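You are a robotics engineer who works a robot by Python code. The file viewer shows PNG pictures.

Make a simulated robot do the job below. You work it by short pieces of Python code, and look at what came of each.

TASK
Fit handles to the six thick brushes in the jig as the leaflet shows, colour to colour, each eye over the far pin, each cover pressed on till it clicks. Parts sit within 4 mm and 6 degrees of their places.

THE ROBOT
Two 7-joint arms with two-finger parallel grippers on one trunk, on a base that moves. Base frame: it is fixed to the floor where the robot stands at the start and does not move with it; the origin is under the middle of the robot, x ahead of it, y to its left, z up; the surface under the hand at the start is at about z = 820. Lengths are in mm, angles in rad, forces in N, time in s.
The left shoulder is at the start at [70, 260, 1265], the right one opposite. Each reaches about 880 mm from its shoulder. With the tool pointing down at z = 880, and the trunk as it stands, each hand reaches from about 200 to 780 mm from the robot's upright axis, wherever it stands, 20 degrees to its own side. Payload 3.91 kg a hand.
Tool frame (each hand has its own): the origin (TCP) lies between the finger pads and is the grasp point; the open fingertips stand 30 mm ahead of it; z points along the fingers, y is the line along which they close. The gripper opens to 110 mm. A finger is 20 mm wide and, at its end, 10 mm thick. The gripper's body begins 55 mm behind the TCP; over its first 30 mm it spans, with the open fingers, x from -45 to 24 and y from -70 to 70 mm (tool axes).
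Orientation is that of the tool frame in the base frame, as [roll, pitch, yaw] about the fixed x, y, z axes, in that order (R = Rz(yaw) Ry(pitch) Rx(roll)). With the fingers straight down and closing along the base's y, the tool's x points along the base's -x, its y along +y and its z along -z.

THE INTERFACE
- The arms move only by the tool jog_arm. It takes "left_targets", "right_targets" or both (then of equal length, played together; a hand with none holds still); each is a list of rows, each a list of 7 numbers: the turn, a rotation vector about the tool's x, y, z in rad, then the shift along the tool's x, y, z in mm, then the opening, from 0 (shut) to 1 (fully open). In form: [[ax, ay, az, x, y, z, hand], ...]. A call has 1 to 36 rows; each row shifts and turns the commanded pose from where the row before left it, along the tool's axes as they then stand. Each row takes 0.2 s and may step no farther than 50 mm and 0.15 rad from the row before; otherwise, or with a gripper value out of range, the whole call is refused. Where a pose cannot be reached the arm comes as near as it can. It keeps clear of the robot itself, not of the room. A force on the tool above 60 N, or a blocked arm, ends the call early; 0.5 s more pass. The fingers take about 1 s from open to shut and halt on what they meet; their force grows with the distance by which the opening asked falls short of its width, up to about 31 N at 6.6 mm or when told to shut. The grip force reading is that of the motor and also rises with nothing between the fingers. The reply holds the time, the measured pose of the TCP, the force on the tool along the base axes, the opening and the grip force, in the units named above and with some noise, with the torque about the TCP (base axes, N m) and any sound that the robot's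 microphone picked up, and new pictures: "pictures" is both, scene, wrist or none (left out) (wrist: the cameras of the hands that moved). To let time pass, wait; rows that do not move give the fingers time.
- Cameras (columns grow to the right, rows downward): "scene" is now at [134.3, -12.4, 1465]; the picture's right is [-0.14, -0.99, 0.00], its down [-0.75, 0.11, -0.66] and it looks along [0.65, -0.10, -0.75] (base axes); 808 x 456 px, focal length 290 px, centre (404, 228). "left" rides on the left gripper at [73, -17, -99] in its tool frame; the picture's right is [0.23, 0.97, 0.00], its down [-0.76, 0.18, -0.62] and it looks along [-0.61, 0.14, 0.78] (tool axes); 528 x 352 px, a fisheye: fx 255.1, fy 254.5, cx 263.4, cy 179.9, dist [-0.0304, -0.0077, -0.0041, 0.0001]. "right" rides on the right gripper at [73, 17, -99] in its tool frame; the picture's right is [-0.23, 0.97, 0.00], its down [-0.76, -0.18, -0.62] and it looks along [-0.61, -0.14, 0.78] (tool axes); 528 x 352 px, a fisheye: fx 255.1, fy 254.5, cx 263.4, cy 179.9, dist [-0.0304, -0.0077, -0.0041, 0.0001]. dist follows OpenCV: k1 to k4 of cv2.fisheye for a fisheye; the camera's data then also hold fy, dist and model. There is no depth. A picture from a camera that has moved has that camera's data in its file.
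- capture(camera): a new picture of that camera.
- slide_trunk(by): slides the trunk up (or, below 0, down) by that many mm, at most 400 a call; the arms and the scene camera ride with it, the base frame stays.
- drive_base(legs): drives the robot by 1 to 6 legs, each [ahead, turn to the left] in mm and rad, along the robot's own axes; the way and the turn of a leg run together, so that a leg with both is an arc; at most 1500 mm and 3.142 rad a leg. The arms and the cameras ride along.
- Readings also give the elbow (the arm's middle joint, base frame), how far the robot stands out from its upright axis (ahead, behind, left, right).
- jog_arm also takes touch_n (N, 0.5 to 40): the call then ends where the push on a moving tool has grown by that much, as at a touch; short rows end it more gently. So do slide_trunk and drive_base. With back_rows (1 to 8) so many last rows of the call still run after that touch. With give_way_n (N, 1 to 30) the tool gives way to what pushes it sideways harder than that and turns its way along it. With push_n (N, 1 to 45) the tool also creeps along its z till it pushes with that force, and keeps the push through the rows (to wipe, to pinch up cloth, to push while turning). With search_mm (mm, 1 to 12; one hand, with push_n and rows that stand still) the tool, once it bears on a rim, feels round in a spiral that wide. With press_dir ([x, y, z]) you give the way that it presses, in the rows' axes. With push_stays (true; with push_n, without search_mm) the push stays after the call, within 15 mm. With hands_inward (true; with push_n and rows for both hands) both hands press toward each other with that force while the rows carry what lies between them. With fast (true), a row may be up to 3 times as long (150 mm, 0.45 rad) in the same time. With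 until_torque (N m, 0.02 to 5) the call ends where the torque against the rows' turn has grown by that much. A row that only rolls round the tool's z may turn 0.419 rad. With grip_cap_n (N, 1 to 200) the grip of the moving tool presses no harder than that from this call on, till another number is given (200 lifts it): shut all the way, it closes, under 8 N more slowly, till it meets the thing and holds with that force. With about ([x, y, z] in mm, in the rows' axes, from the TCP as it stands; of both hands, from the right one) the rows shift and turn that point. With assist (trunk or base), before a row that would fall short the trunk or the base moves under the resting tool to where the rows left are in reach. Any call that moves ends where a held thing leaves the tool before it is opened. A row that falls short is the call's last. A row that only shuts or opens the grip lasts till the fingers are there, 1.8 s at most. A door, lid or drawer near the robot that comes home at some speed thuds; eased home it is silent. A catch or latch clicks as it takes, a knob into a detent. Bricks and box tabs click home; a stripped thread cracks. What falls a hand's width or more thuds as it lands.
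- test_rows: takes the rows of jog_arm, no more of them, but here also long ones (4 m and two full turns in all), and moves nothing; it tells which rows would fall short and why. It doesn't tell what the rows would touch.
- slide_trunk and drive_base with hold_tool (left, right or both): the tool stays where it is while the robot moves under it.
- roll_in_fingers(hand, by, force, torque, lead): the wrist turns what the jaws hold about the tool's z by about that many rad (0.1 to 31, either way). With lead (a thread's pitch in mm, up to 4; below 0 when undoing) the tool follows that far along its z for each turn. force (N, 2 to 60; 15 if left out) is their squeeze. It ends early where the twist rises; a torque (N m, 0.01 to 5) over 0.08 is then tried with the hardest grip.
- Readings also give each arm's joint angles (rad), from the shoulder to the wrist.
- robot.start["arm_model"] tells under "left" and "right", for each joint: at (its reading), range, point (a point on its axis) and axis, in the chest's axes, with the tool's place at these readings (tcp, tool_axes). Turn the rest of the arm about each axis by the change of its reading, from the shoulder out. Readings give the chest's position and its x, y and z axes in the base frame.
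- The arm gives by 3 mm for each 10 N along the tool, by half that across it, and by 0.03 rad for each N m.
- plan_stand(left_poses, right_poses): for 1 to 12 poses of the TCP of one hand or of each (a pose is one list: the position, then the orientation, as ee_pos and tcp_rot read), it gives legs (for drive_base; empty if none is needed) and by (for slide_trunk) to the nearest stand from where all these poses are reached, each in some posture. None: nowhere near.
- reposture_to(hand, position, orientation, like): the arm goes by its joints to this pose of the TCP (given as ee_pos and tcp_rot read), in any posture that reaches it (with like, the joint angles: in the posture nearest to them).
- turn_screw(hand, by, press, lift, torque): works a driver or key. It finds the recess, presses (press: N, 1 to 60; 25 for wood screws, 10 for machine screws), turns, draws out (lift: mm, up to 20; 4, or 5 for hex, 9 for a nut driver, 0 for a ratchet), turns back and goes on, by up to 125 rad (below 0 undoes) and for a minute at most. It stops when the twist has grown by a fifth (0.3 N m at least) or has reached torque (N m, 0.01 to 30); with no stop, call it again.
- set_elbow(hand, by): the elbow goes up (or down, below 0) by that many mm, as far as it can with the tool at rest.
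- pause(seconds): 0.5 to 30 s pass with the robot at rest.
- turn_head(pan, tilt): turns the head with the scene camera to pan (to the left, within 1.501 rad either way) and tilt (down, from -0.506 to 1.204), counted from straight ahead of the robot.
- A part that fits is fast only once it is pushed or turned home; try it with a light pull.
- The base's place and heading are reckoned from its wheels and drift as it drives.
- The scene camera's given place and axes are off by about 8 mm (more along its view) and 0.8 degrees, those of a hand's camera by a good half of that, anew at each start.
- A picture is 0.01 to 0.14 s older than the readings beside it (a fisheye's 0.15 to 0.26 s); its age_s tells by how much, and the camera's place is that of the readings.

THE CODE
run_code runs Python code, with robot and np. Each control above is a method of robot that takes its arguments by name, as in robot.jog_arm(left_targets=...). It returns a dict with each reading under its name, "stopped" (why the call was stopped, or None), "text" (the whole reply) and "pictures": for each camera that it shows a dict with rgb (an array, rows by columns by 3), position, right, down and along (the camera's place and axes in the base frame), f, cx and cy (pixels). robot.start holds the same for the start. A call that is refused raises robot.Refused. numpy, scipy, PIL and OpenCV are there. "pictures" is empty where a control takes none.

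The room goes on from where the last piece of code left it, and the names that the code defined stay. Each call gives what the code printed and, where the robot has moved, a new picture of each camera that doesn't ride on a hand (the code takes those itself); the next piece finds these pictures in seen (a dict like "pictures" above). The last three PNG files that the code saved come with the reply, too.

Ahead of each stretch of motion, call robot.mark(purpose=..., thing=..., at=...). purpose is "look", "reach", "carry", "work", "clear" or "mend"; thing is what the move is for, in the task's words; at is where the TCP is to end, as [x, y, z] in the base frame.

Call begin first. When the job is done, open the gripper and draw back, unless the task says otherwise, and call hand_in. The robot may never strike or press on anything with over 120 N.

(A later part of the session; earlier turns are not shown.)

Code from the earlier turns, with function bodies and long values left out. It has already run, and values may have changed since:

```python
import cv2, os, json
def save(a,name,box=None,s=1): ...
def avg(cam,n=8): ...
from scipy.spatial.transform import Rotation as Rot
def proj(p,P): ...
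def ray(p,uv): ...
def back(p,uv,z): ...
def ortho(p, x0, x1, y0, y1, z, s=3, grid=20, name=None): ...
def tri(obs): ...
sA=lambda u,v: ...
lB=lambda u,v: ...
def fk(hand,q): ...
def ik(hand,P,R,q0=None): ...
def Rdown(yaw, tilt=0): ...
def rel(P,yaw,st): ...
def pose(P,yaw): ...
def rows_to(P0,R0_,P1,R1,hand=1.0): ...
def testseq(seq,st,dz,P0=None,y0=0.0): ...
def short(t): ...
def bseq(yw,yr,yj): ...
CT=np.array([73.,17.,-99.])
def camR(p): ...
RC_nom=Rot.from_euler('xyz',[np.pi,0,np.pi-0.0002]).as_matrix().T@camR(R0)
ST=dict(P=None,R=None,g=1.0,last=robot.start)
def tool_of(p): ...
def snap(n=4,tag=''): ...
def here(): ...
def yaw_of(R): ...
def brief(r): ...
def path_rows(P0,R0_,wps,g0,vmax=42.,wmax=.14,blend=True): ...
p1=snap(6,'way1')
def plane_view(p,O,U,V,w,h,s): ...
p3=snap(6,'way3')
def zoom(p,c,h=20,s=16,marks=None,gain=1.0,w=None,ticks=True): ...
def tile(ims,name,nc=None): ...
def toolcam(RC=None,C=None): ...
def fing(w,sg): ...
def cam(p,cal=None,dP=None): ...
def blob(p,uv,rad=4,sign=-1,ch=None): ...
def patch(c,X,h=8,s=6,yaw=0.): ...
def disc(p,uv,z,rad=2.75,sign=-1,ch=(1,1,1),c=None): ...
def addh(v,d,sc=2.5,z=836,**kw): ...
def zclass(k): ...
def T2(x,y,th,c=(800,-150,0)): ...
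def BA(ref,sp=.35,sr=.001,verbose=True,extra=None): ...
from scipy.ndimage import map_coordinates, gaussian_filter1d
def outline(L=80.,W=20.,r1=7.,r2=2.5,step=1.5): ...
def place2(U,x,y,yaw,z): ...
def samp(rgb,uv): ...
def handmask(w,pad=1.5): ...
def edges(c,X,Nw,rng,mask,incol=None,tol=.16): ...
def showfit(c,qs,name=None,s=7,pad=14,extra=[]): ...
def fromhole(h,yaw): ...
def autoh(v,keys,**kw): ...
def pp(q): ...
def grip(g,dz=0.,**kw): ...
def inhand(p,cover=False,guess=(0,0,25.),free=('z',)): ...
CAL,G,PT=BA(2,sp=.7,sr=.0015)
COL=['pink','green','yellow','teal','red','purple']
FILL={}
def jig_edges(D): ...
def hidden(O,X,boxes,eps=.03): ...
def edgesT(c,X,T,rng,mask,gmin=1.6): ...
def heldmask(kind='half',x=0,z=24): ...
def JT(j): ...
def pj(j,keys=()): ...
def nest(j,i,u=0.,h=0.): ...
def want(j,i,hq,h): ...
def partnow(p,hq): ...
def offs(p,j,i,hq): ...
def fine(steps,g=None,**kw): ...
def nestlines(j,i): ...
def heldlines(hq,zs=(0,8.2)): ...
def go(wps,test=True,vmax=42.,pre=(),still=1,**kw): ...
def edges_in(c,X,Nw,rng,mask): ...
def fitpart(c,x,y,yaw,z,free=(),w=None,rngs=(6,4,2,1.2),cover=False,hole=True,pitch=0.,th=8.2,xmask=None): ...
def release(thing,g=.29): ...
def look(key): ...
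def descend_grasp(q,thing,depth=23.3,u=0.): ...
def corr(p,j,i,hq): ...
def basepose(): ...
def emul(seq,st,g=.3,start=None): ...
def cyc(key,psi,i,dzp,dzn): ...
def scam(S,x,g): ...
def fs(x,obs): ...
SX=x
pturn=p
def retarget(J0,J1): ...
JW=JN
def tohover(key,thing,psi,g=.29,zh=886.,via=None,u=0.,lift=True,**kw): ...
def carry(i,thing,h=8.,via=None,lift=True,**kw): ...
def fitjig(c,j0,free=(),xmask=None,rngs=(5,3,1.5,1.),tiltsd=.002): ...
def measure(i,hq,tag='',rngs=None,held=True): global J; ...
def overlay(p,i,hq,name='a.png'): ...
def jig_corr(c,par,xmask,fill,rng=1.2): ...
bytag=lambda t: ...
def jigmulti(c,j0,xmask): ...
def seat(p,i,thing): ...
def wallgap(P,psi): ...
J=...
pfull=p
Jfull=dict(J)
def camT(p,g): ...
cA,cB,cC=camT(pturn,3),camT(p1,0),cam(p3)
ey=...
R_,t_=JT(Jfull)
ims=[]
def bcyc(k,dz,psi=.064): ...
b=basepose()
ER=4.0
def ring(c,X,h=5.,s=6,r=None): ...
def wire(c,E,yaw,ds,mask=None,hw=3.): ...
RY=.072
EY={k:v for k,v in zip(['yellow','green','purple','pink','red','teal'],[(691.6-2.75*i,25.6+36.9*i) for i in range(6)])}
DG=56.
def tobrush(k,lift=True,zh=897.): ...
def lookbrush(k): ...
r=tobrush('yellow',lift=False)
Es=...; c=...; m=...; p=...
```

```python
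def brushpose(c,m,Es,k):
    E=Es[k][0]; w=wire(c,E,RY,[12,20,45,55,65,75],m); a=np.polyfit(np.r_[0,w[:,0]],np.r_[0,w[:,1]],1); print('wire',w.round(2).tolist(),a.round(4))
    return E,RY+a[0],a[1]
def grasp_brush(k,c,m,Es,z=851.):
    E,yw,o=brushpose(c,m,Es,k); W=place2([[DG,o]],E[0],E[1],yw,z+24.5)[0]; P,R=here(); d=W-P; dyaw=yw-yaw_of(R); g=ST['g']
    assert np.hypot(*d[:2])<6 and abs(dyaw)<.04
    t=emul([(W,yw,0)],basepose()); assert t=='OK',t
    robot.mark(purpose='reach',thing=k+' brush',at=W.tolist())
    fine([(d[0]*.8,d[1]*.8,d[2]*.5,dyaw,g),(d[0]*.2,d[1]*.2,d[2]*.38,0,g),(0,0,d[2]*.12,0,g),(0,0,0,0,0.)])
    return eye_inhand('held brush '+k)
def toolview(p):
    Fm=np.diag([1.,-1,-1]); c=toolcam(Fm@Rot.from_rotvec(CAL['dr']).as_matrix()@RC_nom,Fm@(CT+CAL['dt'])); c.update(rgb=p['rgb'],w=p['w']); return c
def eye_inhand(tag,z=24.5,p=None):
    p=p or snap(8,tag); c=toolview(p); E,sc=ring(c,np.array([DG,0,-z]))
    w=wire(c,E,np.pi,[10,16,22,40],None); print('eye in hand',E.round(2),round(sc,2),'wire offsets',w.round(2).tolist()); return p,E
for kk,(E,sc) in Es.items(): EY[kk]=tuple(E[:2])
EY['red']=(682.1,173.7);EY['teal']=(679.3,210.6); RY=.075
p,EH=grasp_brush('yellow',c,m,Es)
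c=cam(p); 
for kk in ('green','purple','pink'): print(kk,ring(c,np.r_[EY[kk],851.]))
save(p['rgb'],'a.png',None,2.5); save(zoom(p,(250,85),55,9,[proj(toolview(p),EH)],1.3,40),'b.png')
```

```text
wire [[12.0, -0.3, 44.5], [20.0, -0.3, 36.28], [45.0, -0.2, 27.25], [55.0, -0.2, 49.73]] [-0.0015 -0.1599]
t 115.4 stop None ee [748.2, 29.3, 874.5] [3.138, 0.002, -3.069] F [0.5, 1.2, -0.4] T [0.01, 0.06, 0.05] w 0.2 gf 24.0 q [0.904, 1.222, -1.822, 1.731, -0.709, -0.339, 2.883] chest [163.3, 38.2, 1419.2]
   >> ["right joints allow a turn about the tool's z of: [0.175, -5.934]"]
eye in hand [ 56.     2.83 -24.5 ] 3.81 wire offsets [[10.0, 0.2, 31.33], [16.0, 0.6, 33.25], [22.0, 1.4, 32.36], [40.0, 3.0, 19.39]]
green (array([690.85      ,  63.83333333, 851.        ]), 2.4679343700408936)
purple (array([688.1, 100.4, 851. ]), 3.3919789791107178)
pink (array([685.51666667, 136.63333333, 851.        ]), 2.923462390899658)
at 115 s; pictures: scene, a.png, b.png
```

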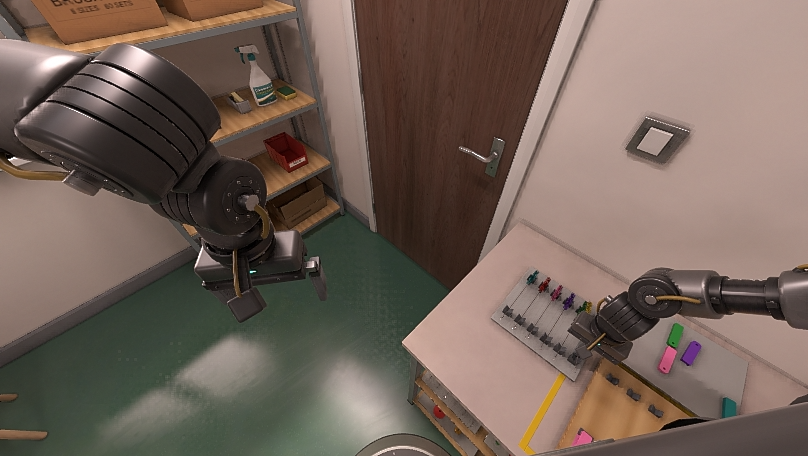

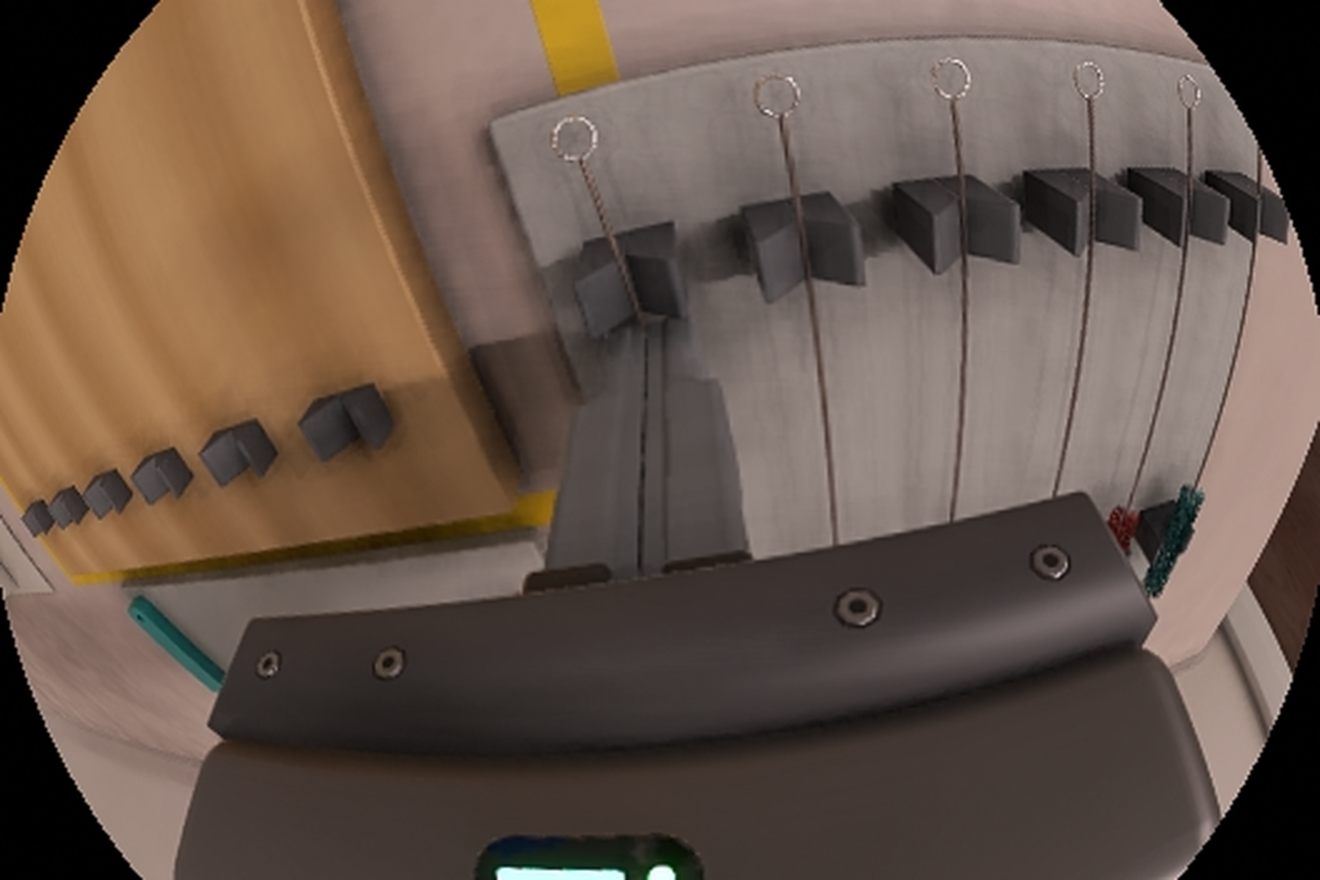

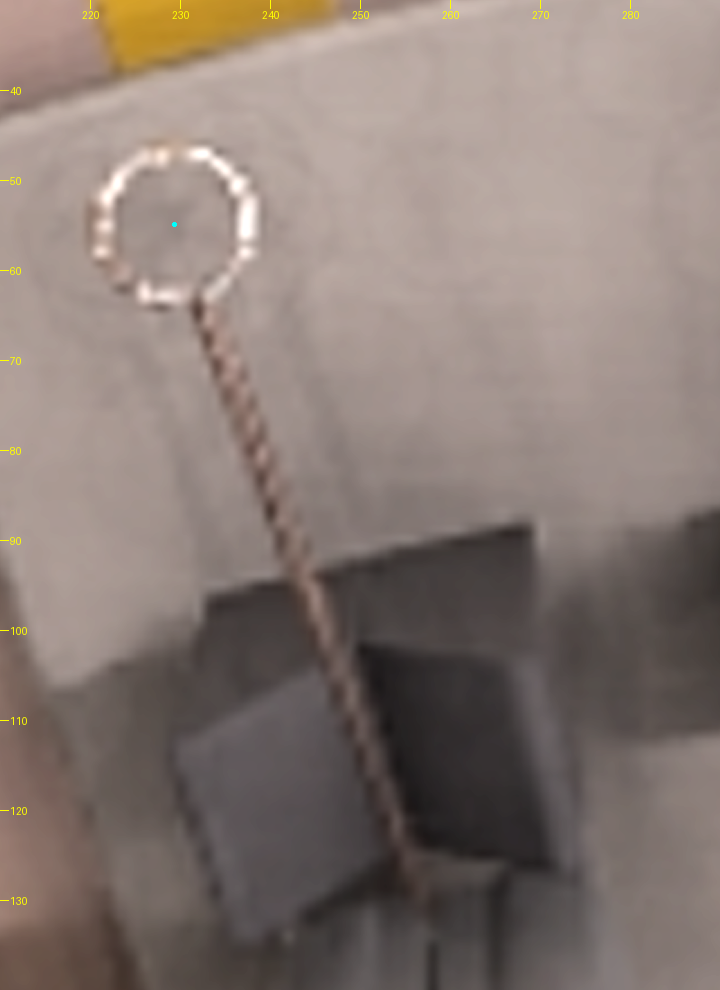

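```python
S=avg('scene',4); save(S['rgb'],'c.png',(520,270,640,390),7)
P,R=here(); robot.mark(purpose='carry',thing='yellow brush',at=(P+[0,0,30]).tolist())
r=go([(P+[0,0,30],ST['yaw'],0)],vmax=16)
p,EH=eye_inhand('lifted yellow')
save(p['rgb'],'a.png',None,2.5); S=avg('scene',4); save(S['rgb'],'b.png',(520,270,640,390),7)
```

```text
t 116.5 stop None ee [748.7, 29.1, 904.8] [-3.139, -0.006, -3.061] F [0.7, -0.1, 0.5] T [0.01, 0.01, 0.01] w 0.2 gf 24.0 q [0.955, 1.271, -1.794, 1.81, -0.803, -0.339, 2.911] chest [163.5, 38.1, 1419.2]
   >> ["right joints allow a turn about the tool's z of: [0.0, -5.934]"]
   cam-derived [750.2  30.4 905.2] 0.0785 zaxis [-0.0063 -0.0035 -1.    ] rows 4
eye in hand [ 53.83   5.   -24.5 ] 0.74 wire offsets [[10.0, 3.0, 14.85], [16.0, -3.0, 42.0], [22.0, -2.6, 29.32], [40.0, 0.6, 25.23]]
at 117 s; pictures: scene, c.png, a.png, b.png
```

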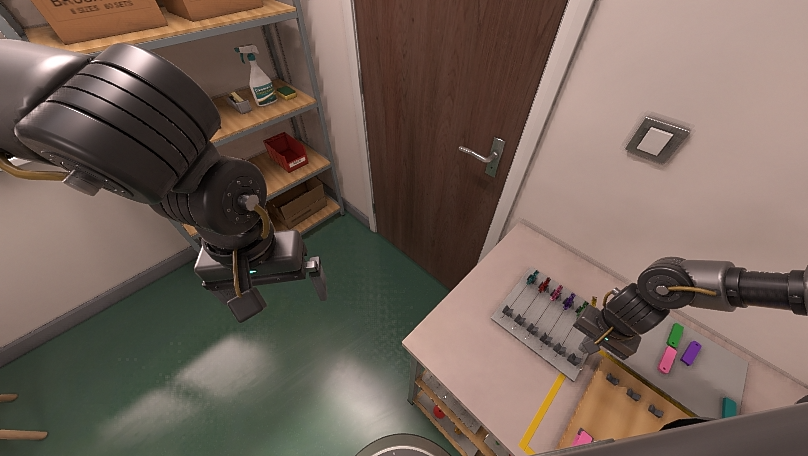

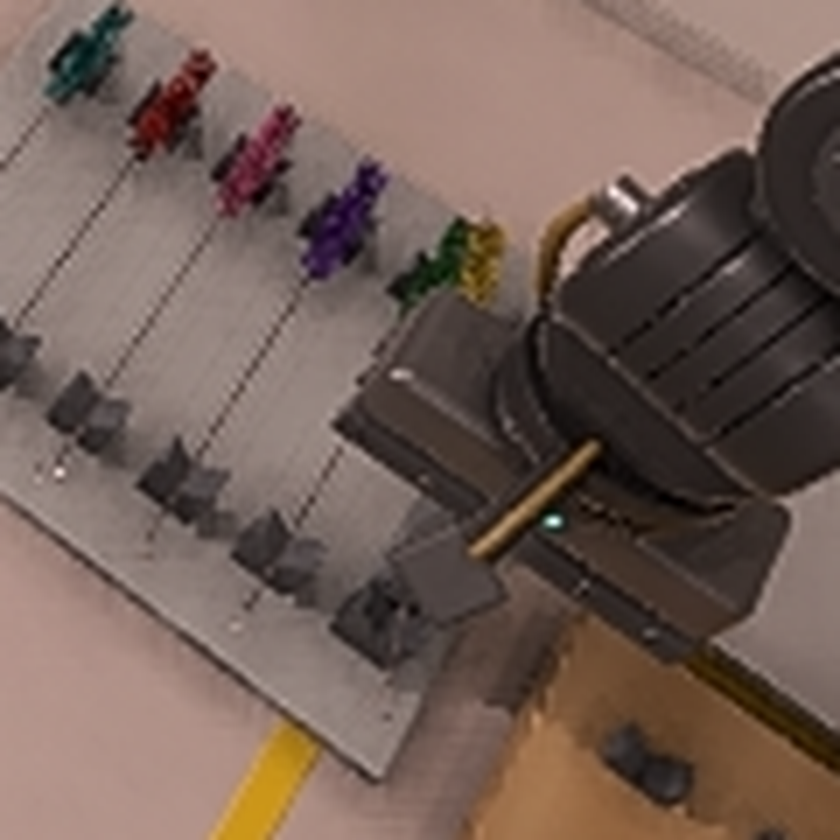

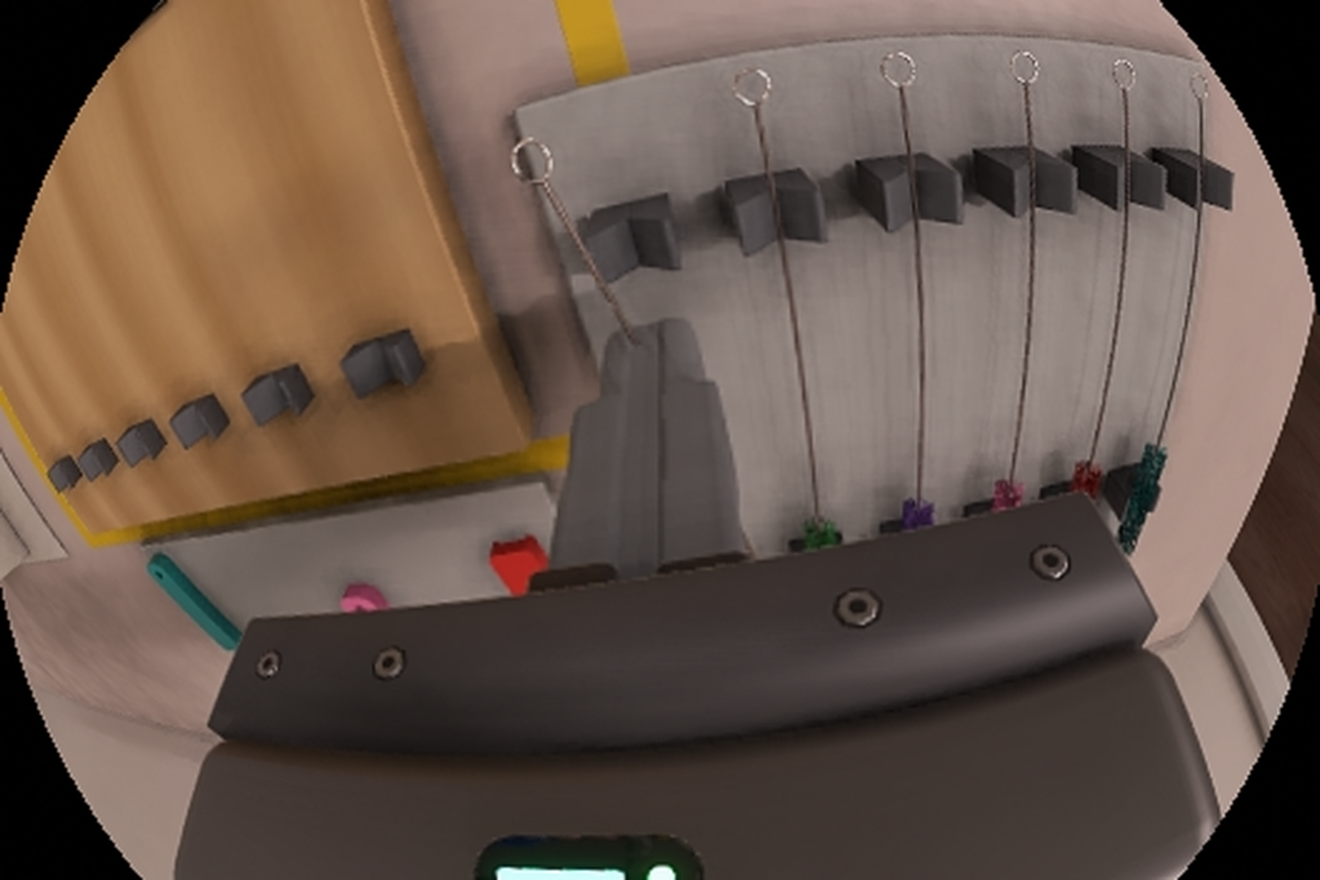

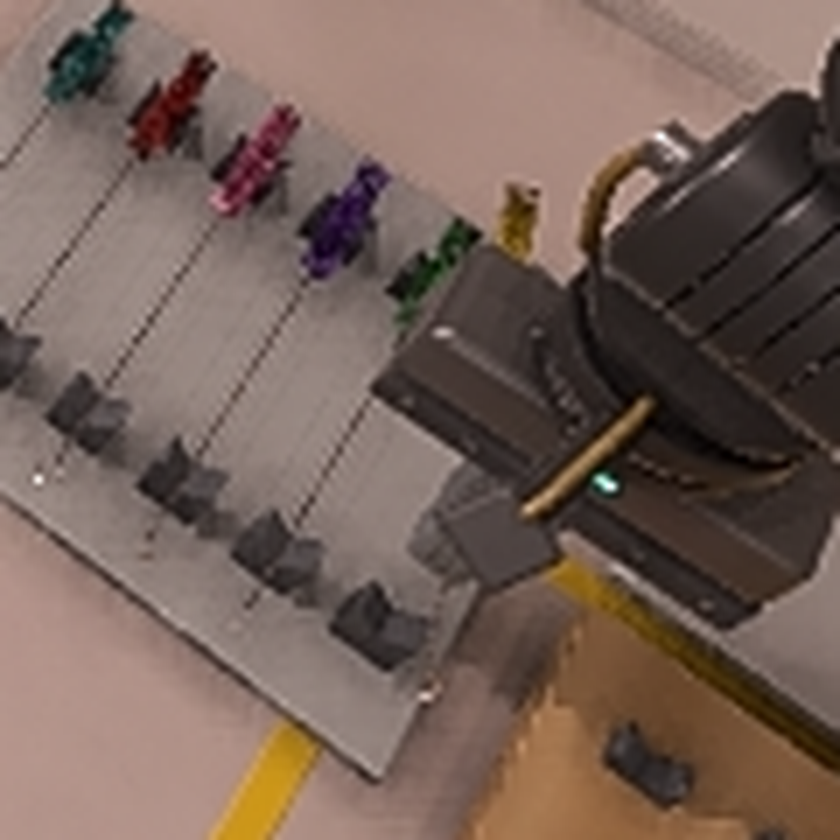

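```python
p=snap(8,'lifted yellow'); tv=toolview(p)
for z in (20,24.5,30):
    E,sc=ring(tv,back(tv,np.array([212.5,64.]),-z)); print(z,E.round(2),sc,back(tv,np.array([253.5,136.]),-z).round(1))
cS=scam(S,SX,2)
P,R=tool_of(p)
for z in (865,880,895): print('head tip',back(cS,np.array([520+520/7,270+187/7]),z).round(), 'green tip at 851', back(cS,np.array([520+470/7,270+225/7]),851).round())
save(zoom(p,(240,105),55,11,[],1.5,45),'a.png')
```

```text
20 [ 54.54  11.22 -20.  ] 2.2621521949768066 [ 11.3   2.1 -20. ]
24.5 [ 53.86  12.32 -24.5 ] 2.5919129848480225 [  9.    2.9 -24.5]
30 [ 53.19  13.67 -30.  ] 2.810041904449463 [  6.2   3.8 -30. ]
head tip [919.  73. 865.] green tip at 851 [900.  78. 851.]
head tip [906.  74. 880.] green tip at 851 [900.  78. 851.]
head tip [892.  76. 895.] green tip at 851 [900.  78. 851.]
at 117 s; pictures: a.png
```

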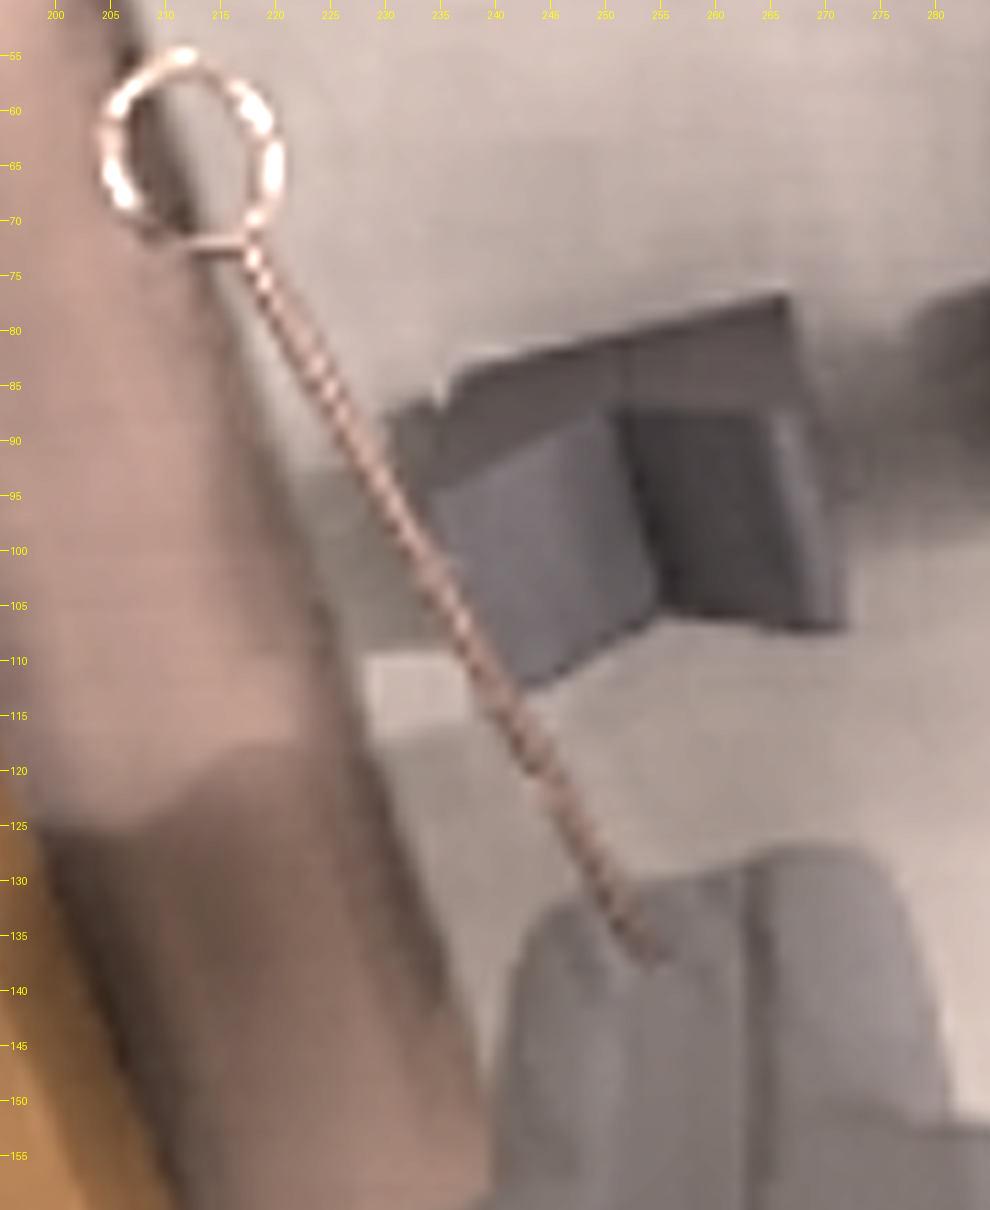

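```python
robot.mark(purpose='mend',thing='yellow brush',at=here()[0].tolist())
r=brief(robot.jog_arm(right_targets=[[0,0,0,0,0,0,0]]*3,grip_cap_n=6))
p=snap(8,'eased yellow'); save(p['rgb'],'a.png',None,2.5); save(zoom(p,(240,95),55,9,[],1.5,45),'b.png')
```

```text
t 117.2 stop None ee [748.7, 29.3, 904.9] [-3.139, -0.006, -3.061] F [0.1, -0.1, 0.7] T [0.01, 0.02, 0.02] w 0.2 gf 24.2 q [0.955, 1.271, -1.794, 1.81, -0.803, -0.339, 2.913] chest [163.5, 38.1, 1419.2]
   >> ["right joints allow a turn about the tool's z of: [0.0, -5.934]"]
at 117 s; pictures: scene, a.png, b.png
```

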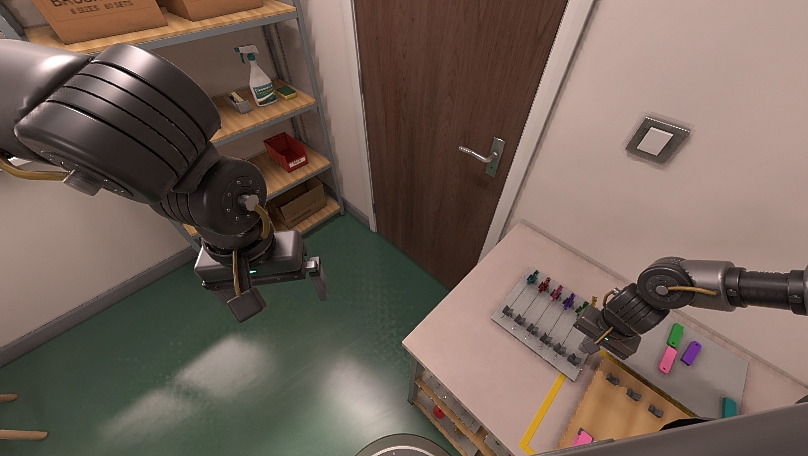

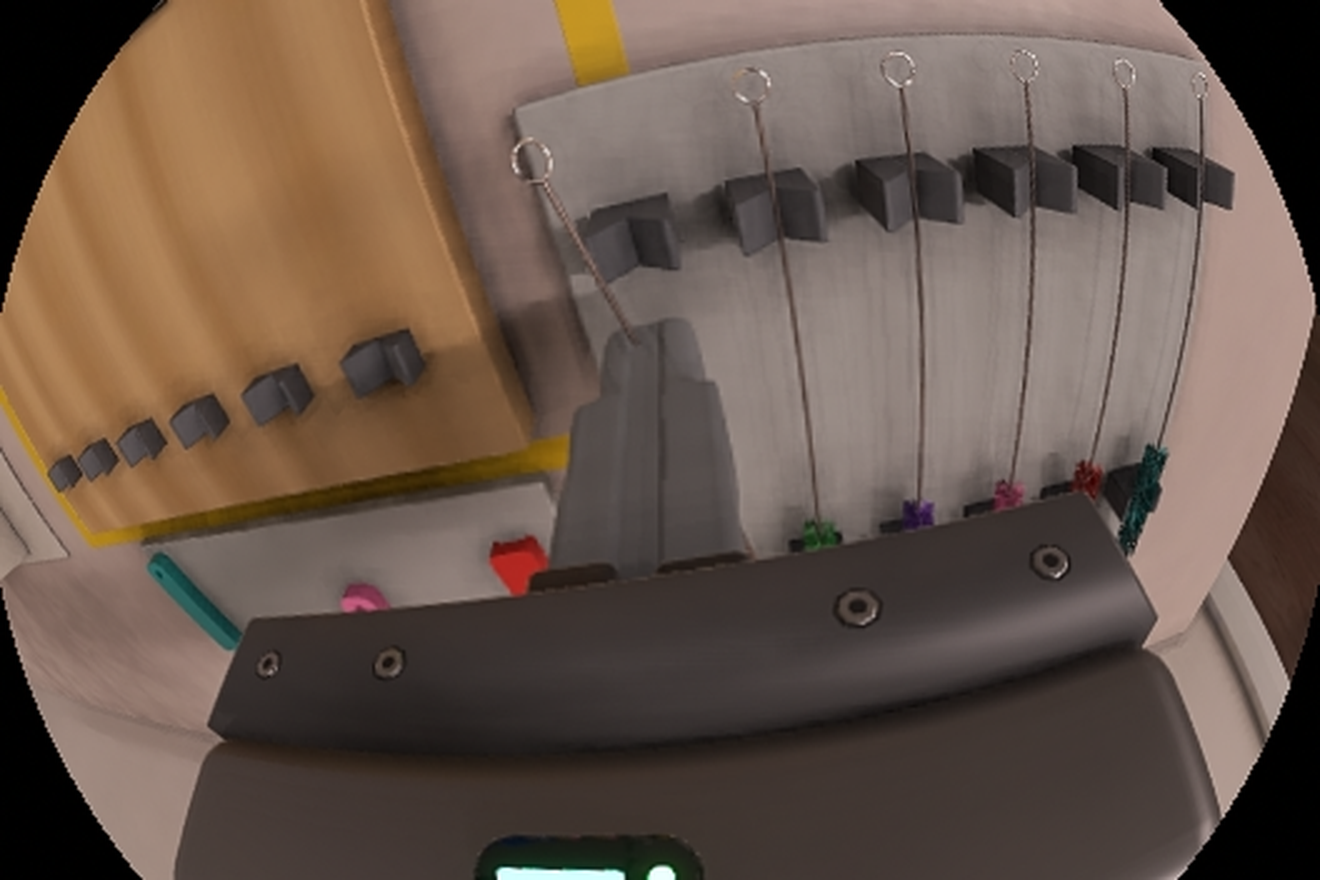

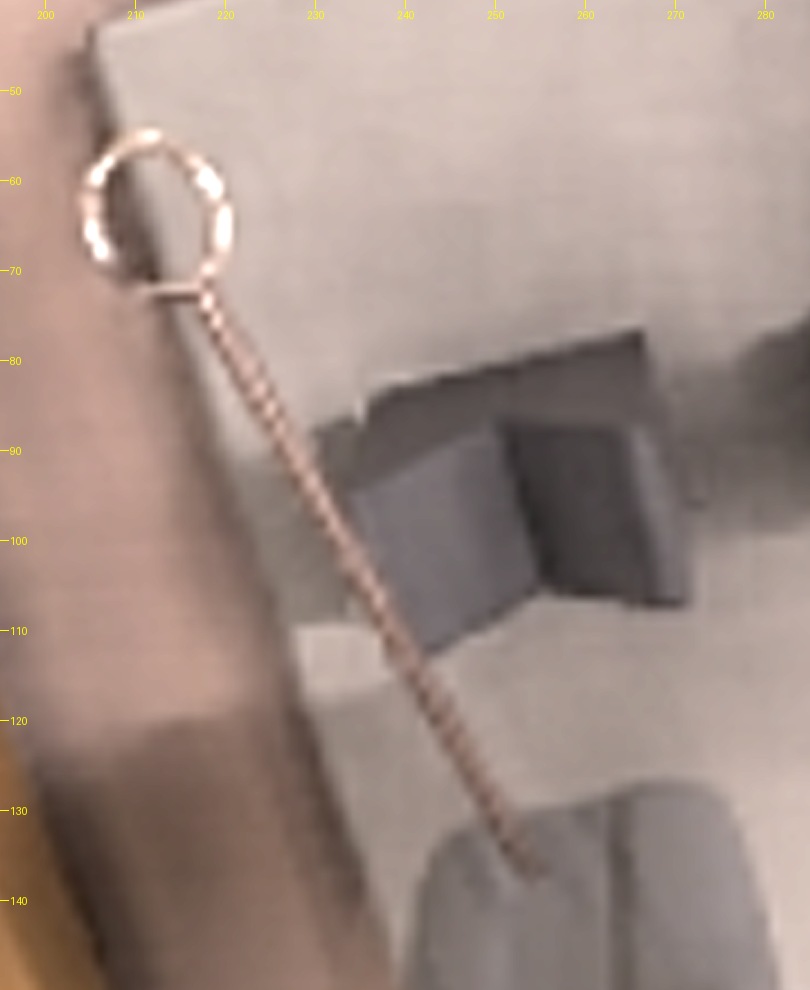

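```python
JW.update(x=568.5,y=-186.6,z=839.5,yaw=.064)
EH=np.array([54.2,11.8,-23.]); SK=.206
def want_brush(j,i,EH,sk,h):
    """TCP so that the eye is h above the lower half's top, centred on the far pin"""
    psi=j['yaw']-sk; N=nest(j,i,12.,8.2+h); R=Rdown(psi); return N-R@(EH*[1,-1,-1]),psi
W,psi=want_brush(JW,2,EH,SK,11.); print(W,psi)
P,R=here(); robot.mark(purpose='carry',thing='yellow brush',at=W.tolist())
print(emul([(W+[10,15,18],psi,0),(W-[0,0,12],psi,0)],basepose()))
r=go([(W+[10,15,18],psi,0),(W+[0,0,8],psi,0),(W,psi,0)],vmax=35)
if r:
    p=snap(8,'yellow brush over pin'); save(p['rgb'],'a.png',None,2.5); save(zoom(p,(230,80),50,10,[],1.2,50),'b.png')
```

```text
[ 634.29690664 -158.36996461  881.7       ] -0.142
OK
t 119.5 stop None ee [632.7, -159.4, 880.6] [-3.136, 0.006, 3.002] F [0.6, -0.7, -1.0] T [0.01, 0.01, 0.0] w 0.2 gf 24.0 q [0.459, 1.47, -1.997, 2.016, -0.045, -0.543, 2.775] chest [163.2, 38.1, 1419.2]
   >> ["right joints allow a turn about the tool's z of: [0.175, -5.76]"]
   cam-derived [ 634.6 -159.1  882. ] -0.1412 zaxis [ 0.0045 -0.0055 -1.    ] rows 9
at 119 s; pictures: scene, a.png, b.png
```

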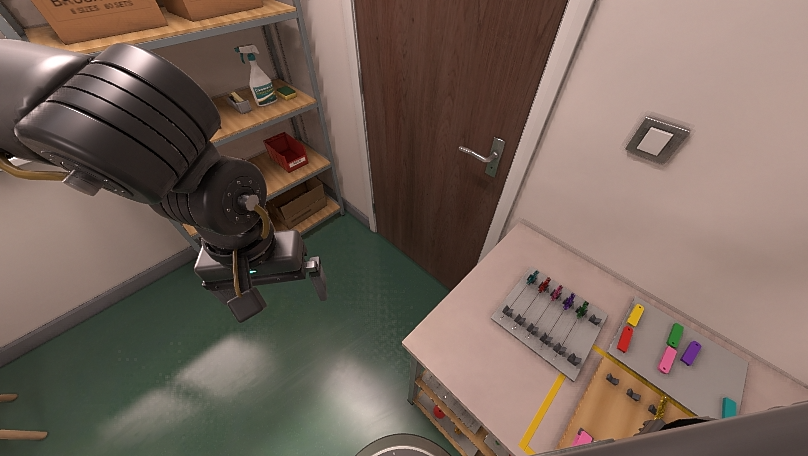

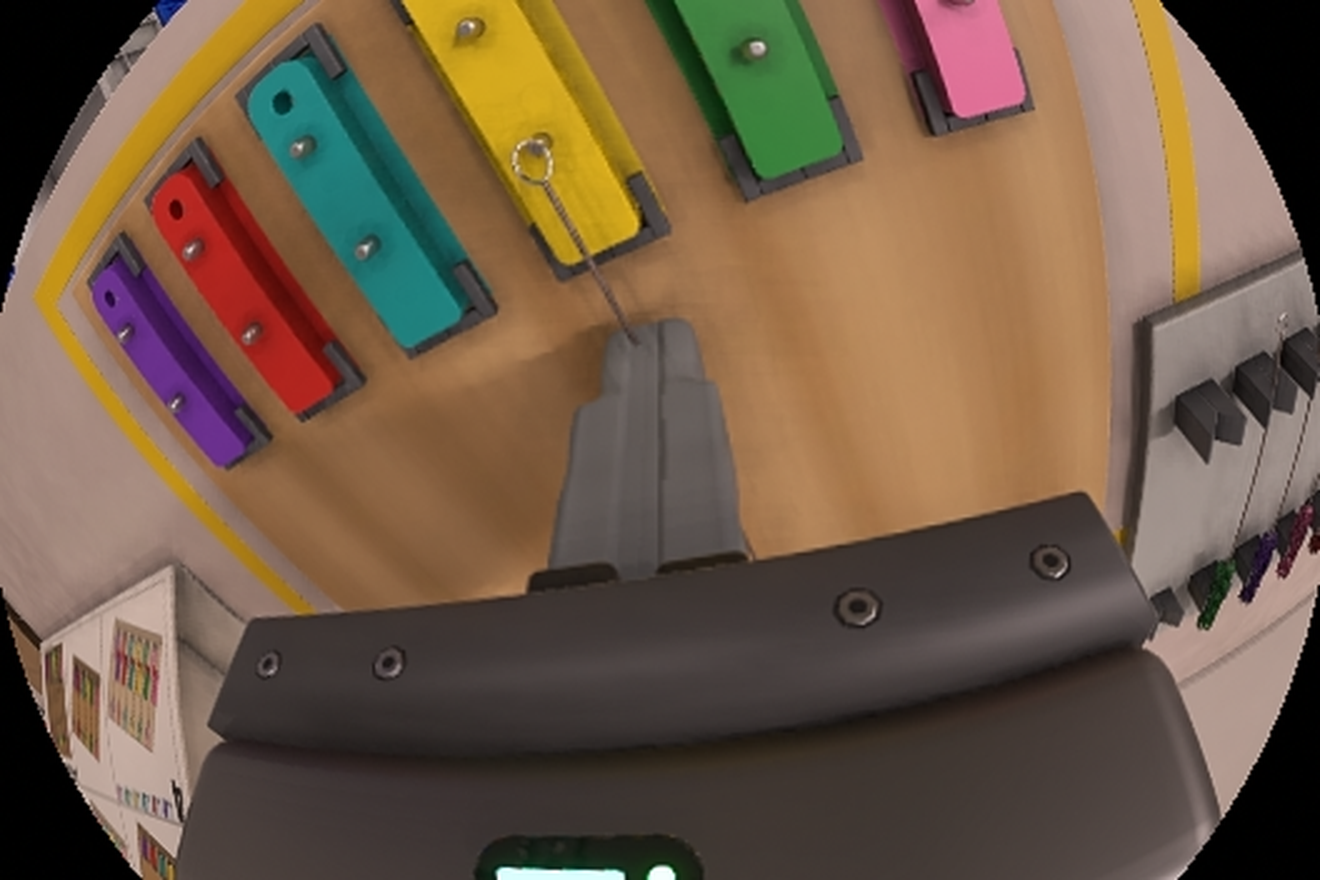

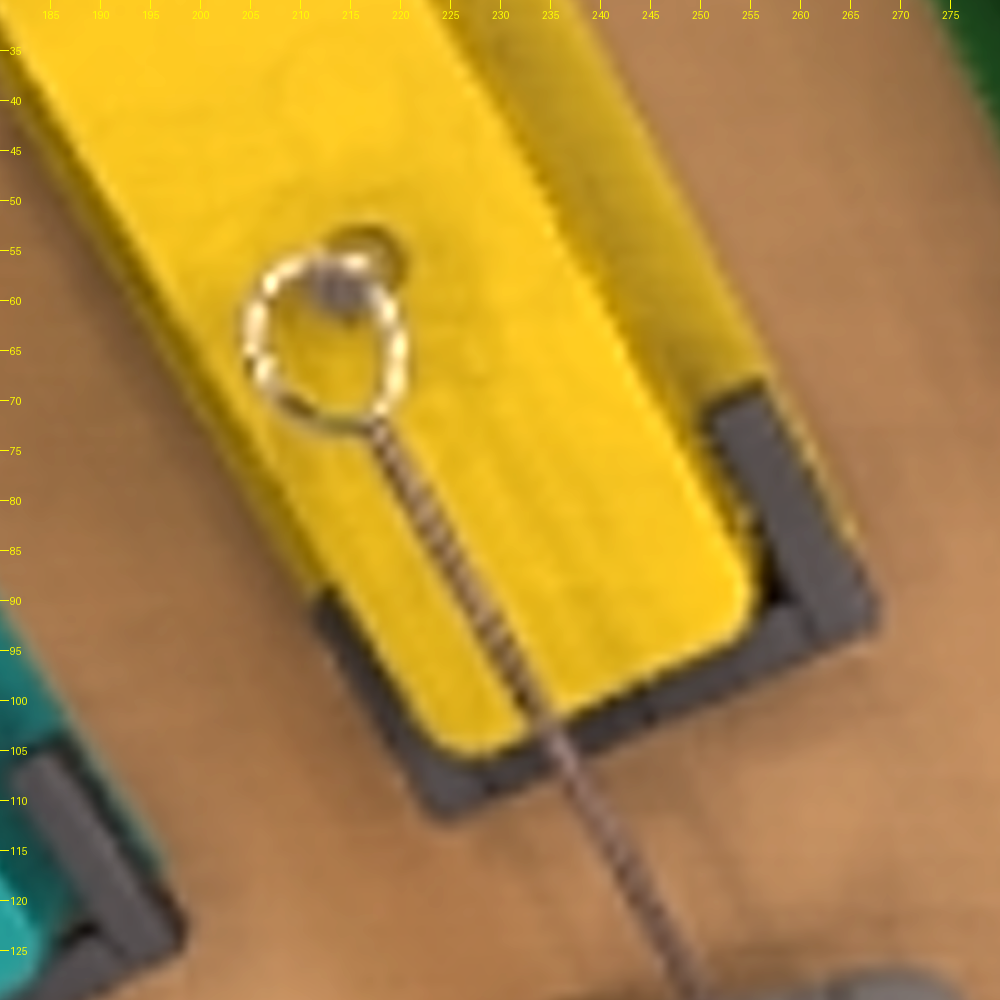

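```python
def pinfit(p,i,EH,zoomit=True,name='a.png'):
    global J
    c=cam(p); P,R=tool_of(p); tv=toolview(p)
    wm=np.zeros((352,528),np.uint8); cv2.line(wm,tuple(np.round(proj(tv,EH)).astype(int)),(256,134),1,6); wm=wm.astype(bool)
    J=jigmulti(c,J,wm); N=nest(J,i)
    q=fitpart(c,N[0],N[1],J['yaw'],N[2]+8.2,hole=False,xmask=wm,rngs=(3,2,1.2,1.2))
    pin=place2([[12,0]],q['x'],q['y'],q['yaw'],q['z'])[0]
    E2,sc=ring(tv,EH,h=2.5); Ew=P+R@(E2*[1,-1,-1]); d=Ew-pin
    print('jig',pj(J,('inl',)),'half off',(np.array([q['x'],q['y']])-N[:2]).round(2),round(q['yaw']-J['yaw'],3),q['n'],round(q['rms'],2),'| eye',E2.round(2),round(sc,1),'eye-pin',d.round(2))
    an=np.linspace(0,6.3,24); rg=np.c_[np.cos(an),np.sin(an),0*an]; ce=proj(c,pin+[0,0,4])
    tile([zoom(p,ce+[4,12],30,10,[proj(c,pin+rg*2.25),proj(c,pin+rg*1.2+[0,0,6]),proj(tv,E2+rg*ER),proj(c,q['X'])],1.15),zoom(p,ce+[4,12],30,10,[],1.15)],name,2)
    return d,E2,q
J=dict(JW); d,E2,q=pinfit(p,2,EH)
w=wire(toolview(p),E2,np.pi+SK,[10,16,22,30,38]); print(w.round(2).tolist(), 'brush yaw vs jig',yaw_of(tool_of(p)[1])+SK+np.polyfit(w[:,0],w[:,1],1)[0]-J['yaw'])
```

```text
jig {'x': 567.63, 'y': -186.48, 'z': 839.96, 'yaw': 0.0641, 'rx': 0.0013, 'ry': 0.0002, 'n': 247.0, 'rms': 0.21, 'inl': 204.0} half off [-0.16 -0.46] 0.006 89 0.18 | eye [ 54.03  11.8  -23.  ] 2.7 eye-pin [ 1.63 -0.7  10.55]
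[[10.0, -0.2, 81.45], [16.0, -0.2, 81.95], [22.0, -0.1, 73.84], [30.0, -0.2, 29.42], [38.0, -0.3, 32.81]] brush yaw vs jig -0.002585055067346159
at 119 s; pictures: a.png
```

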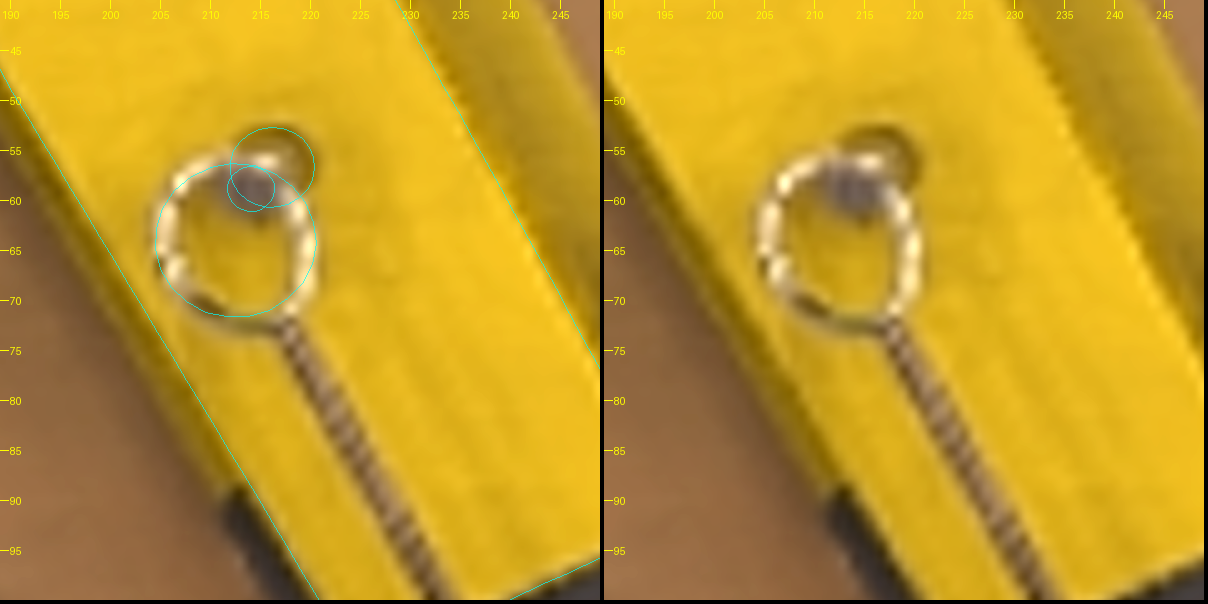

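```python
robot.mark(purpose='carry',thing='yellow brush',at=(here()[0]-d+[0,0,2]).tolist())
fine([(-d[0]*.9,-d[1]*.9,-(d[2]-7.),0),(0,0,0,0)])
p=snap(8,'yellow brush at pin'); d,E2,q=pinfit(p,2,EH)
```

```text
t 120.2 stop None ee [632.7, -159.8, 879.0] [-3.136, 0.004, 3.002] F [0.6, -0.3, 0.4] T [0.01, -0.03, 0.0] w 0.2 gf 24.1 q [0.534, 1.45, -2.089, 2.004, -0.026, -0.543, 2.782] chest [161.8, 38.6, 1419.6]
   >> ["right joints allow a turn about the tool's z of: [0.175, -5.76]"]
jig {'x': 568.22, 'y': -186.6, 'z': 839.11, 'yaw': 0.0624, 'rx': 0.0008, 'ry': 0.0011, 'n': 250.0, 'rms': 0.21, 'inl': 220.0} half off [-0.09 -0.66] 0.004 93 0.18 | eye [ 54.03  11.3  -23.  ] 2.7 eye-pin [0.2  0.65 7.07]
at 120 s; pictures: scene, a.png
```

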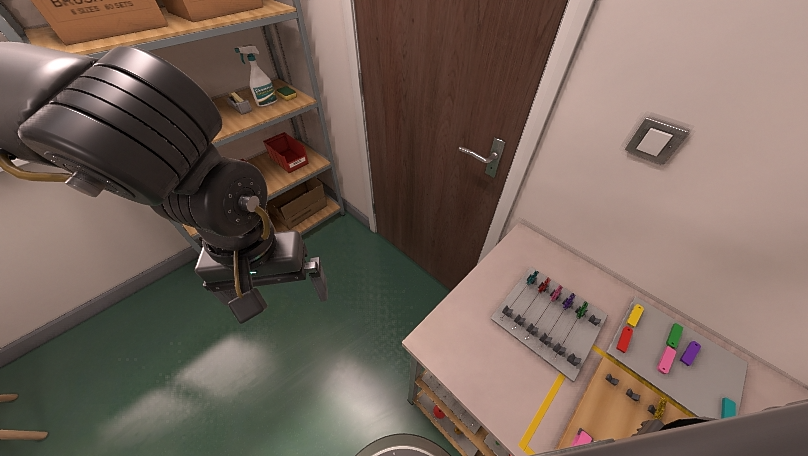

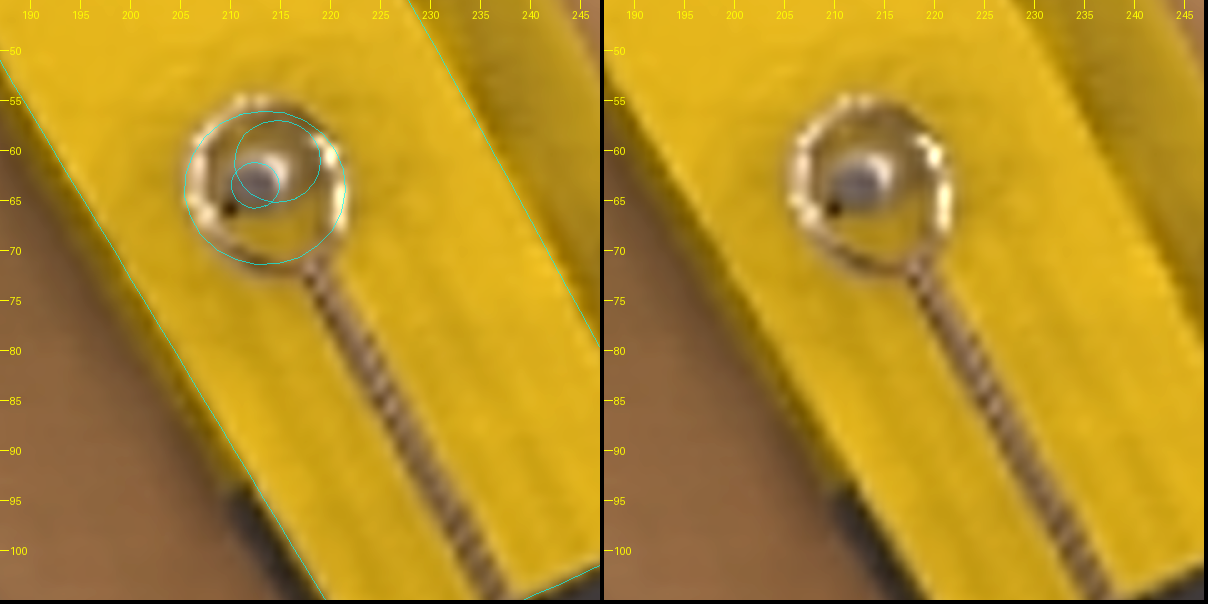

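```python
fine([(-d[0]*.7,-d[1]*.7,-2.5,0),(0,0,-2.3,0),(0,0,-1.6,0),(0,0,0,0)])
p=snap(8,'yellow brush down'); d,E2,q=pinfit(p,2,EH)
S=avg('scene',4); save(S['rgb'],'b.png',(590,350,700,440),8)
```

```text
t 121.1 stop None ee [631.0, -159.4, 873.4] [-3.136, 0.004, 3.002] F [0.0, -0.3, 4.4] T [0.0, 0.02, 0.02] w 0.2 gf 23.8 q [0.524, 1.436, -2.091, 1.99, -0.014, -0.541, 2.782] chest [161.4, 38.4, 1419.6]
   >> ["right joints allow a turn about the tool's z of: [0.175, -5.76]"]
jig {'x': 567.95, 'y': -186.0, 'z': 837.96, 'yaw': 0.062, 'rx': 0.0007, 'ry': 0.0013, 'n': 254.0, 'rms': 0.22, 'inl': 218.0} half off [-0.41 -0.28] 0.007 94 0.18 | eye [ 53.37  11.3  -23.  ] 2.9 eye-pin [-0.24 -0.38  2.15]
at 121 s; pictures: scene, a.png, b.png
```

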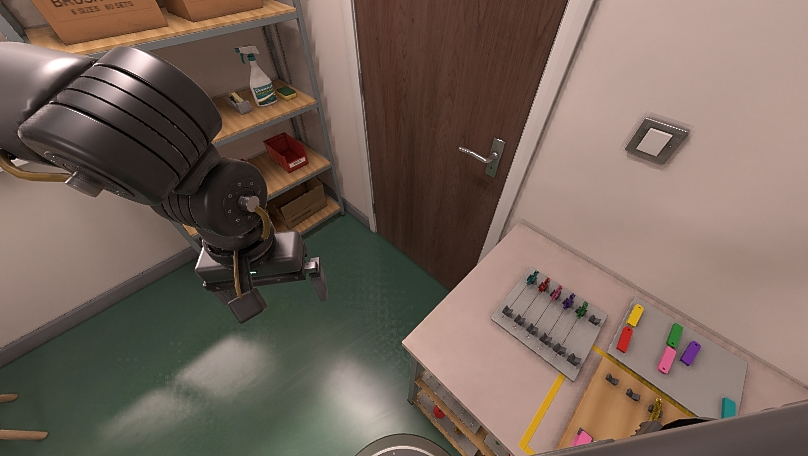

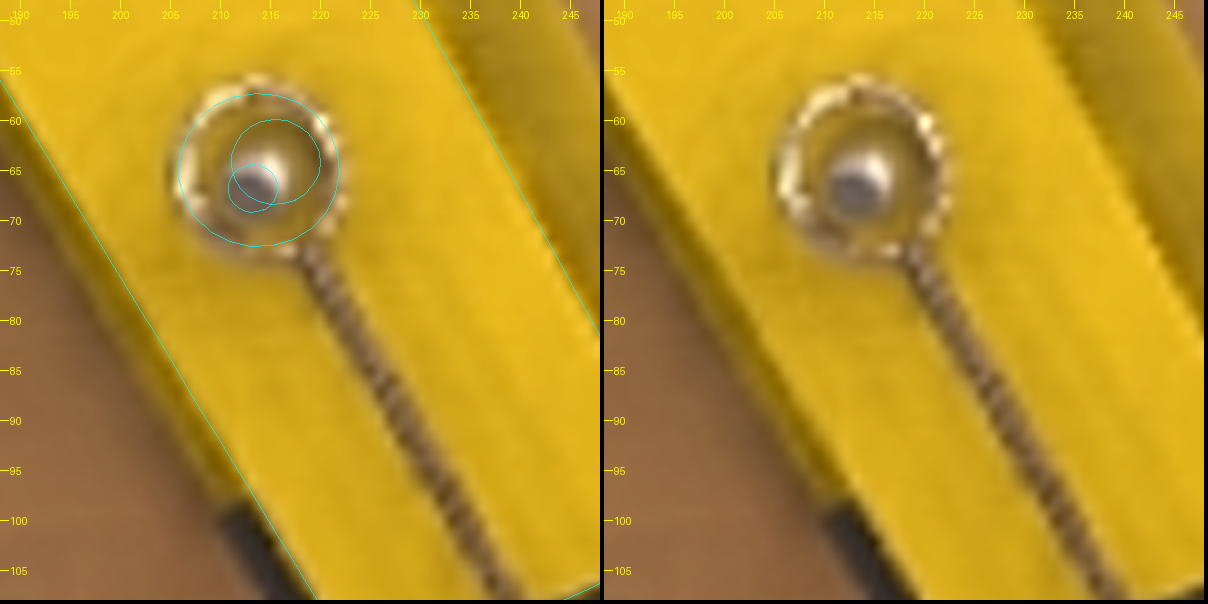

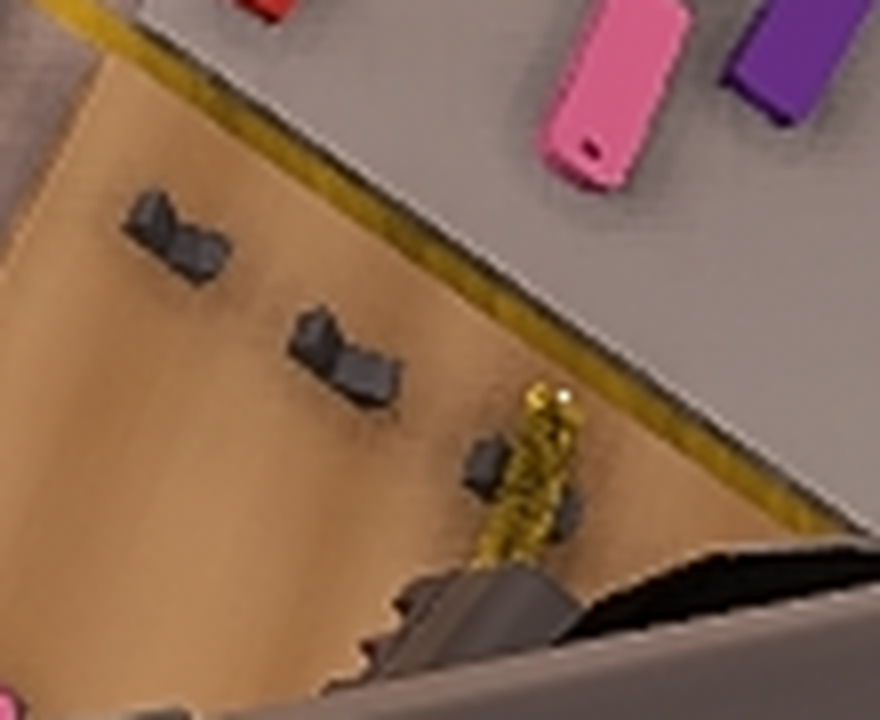

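```python
release('yellow brush',.16)
p=snap(8,'yellow brush released'); save(p['rgb'],'a.png',None,2.5)
S=avg('scene',4); save(S['rgb'],'b.png',(590,350,700,440),8)
```

```text
t 122.0 stop None ee [633.4, -159.6, 870.3] [-3.136, 0.004, 3.002] F [-0.6, 0.5, 0.5] T [-0.01, 0.01, 0.01] w 18.2 gf 0.1 q [0.524, 1.431, -2.089, 1.984, -0.016, -0.539, 2.786] chest [161.9, 38.4, 1419.5]
   >> ["right joints allow a turn about the tool's z of: [0.175, -5.76]"]
at 122 s; pictures: scene, a.png, b.png
```

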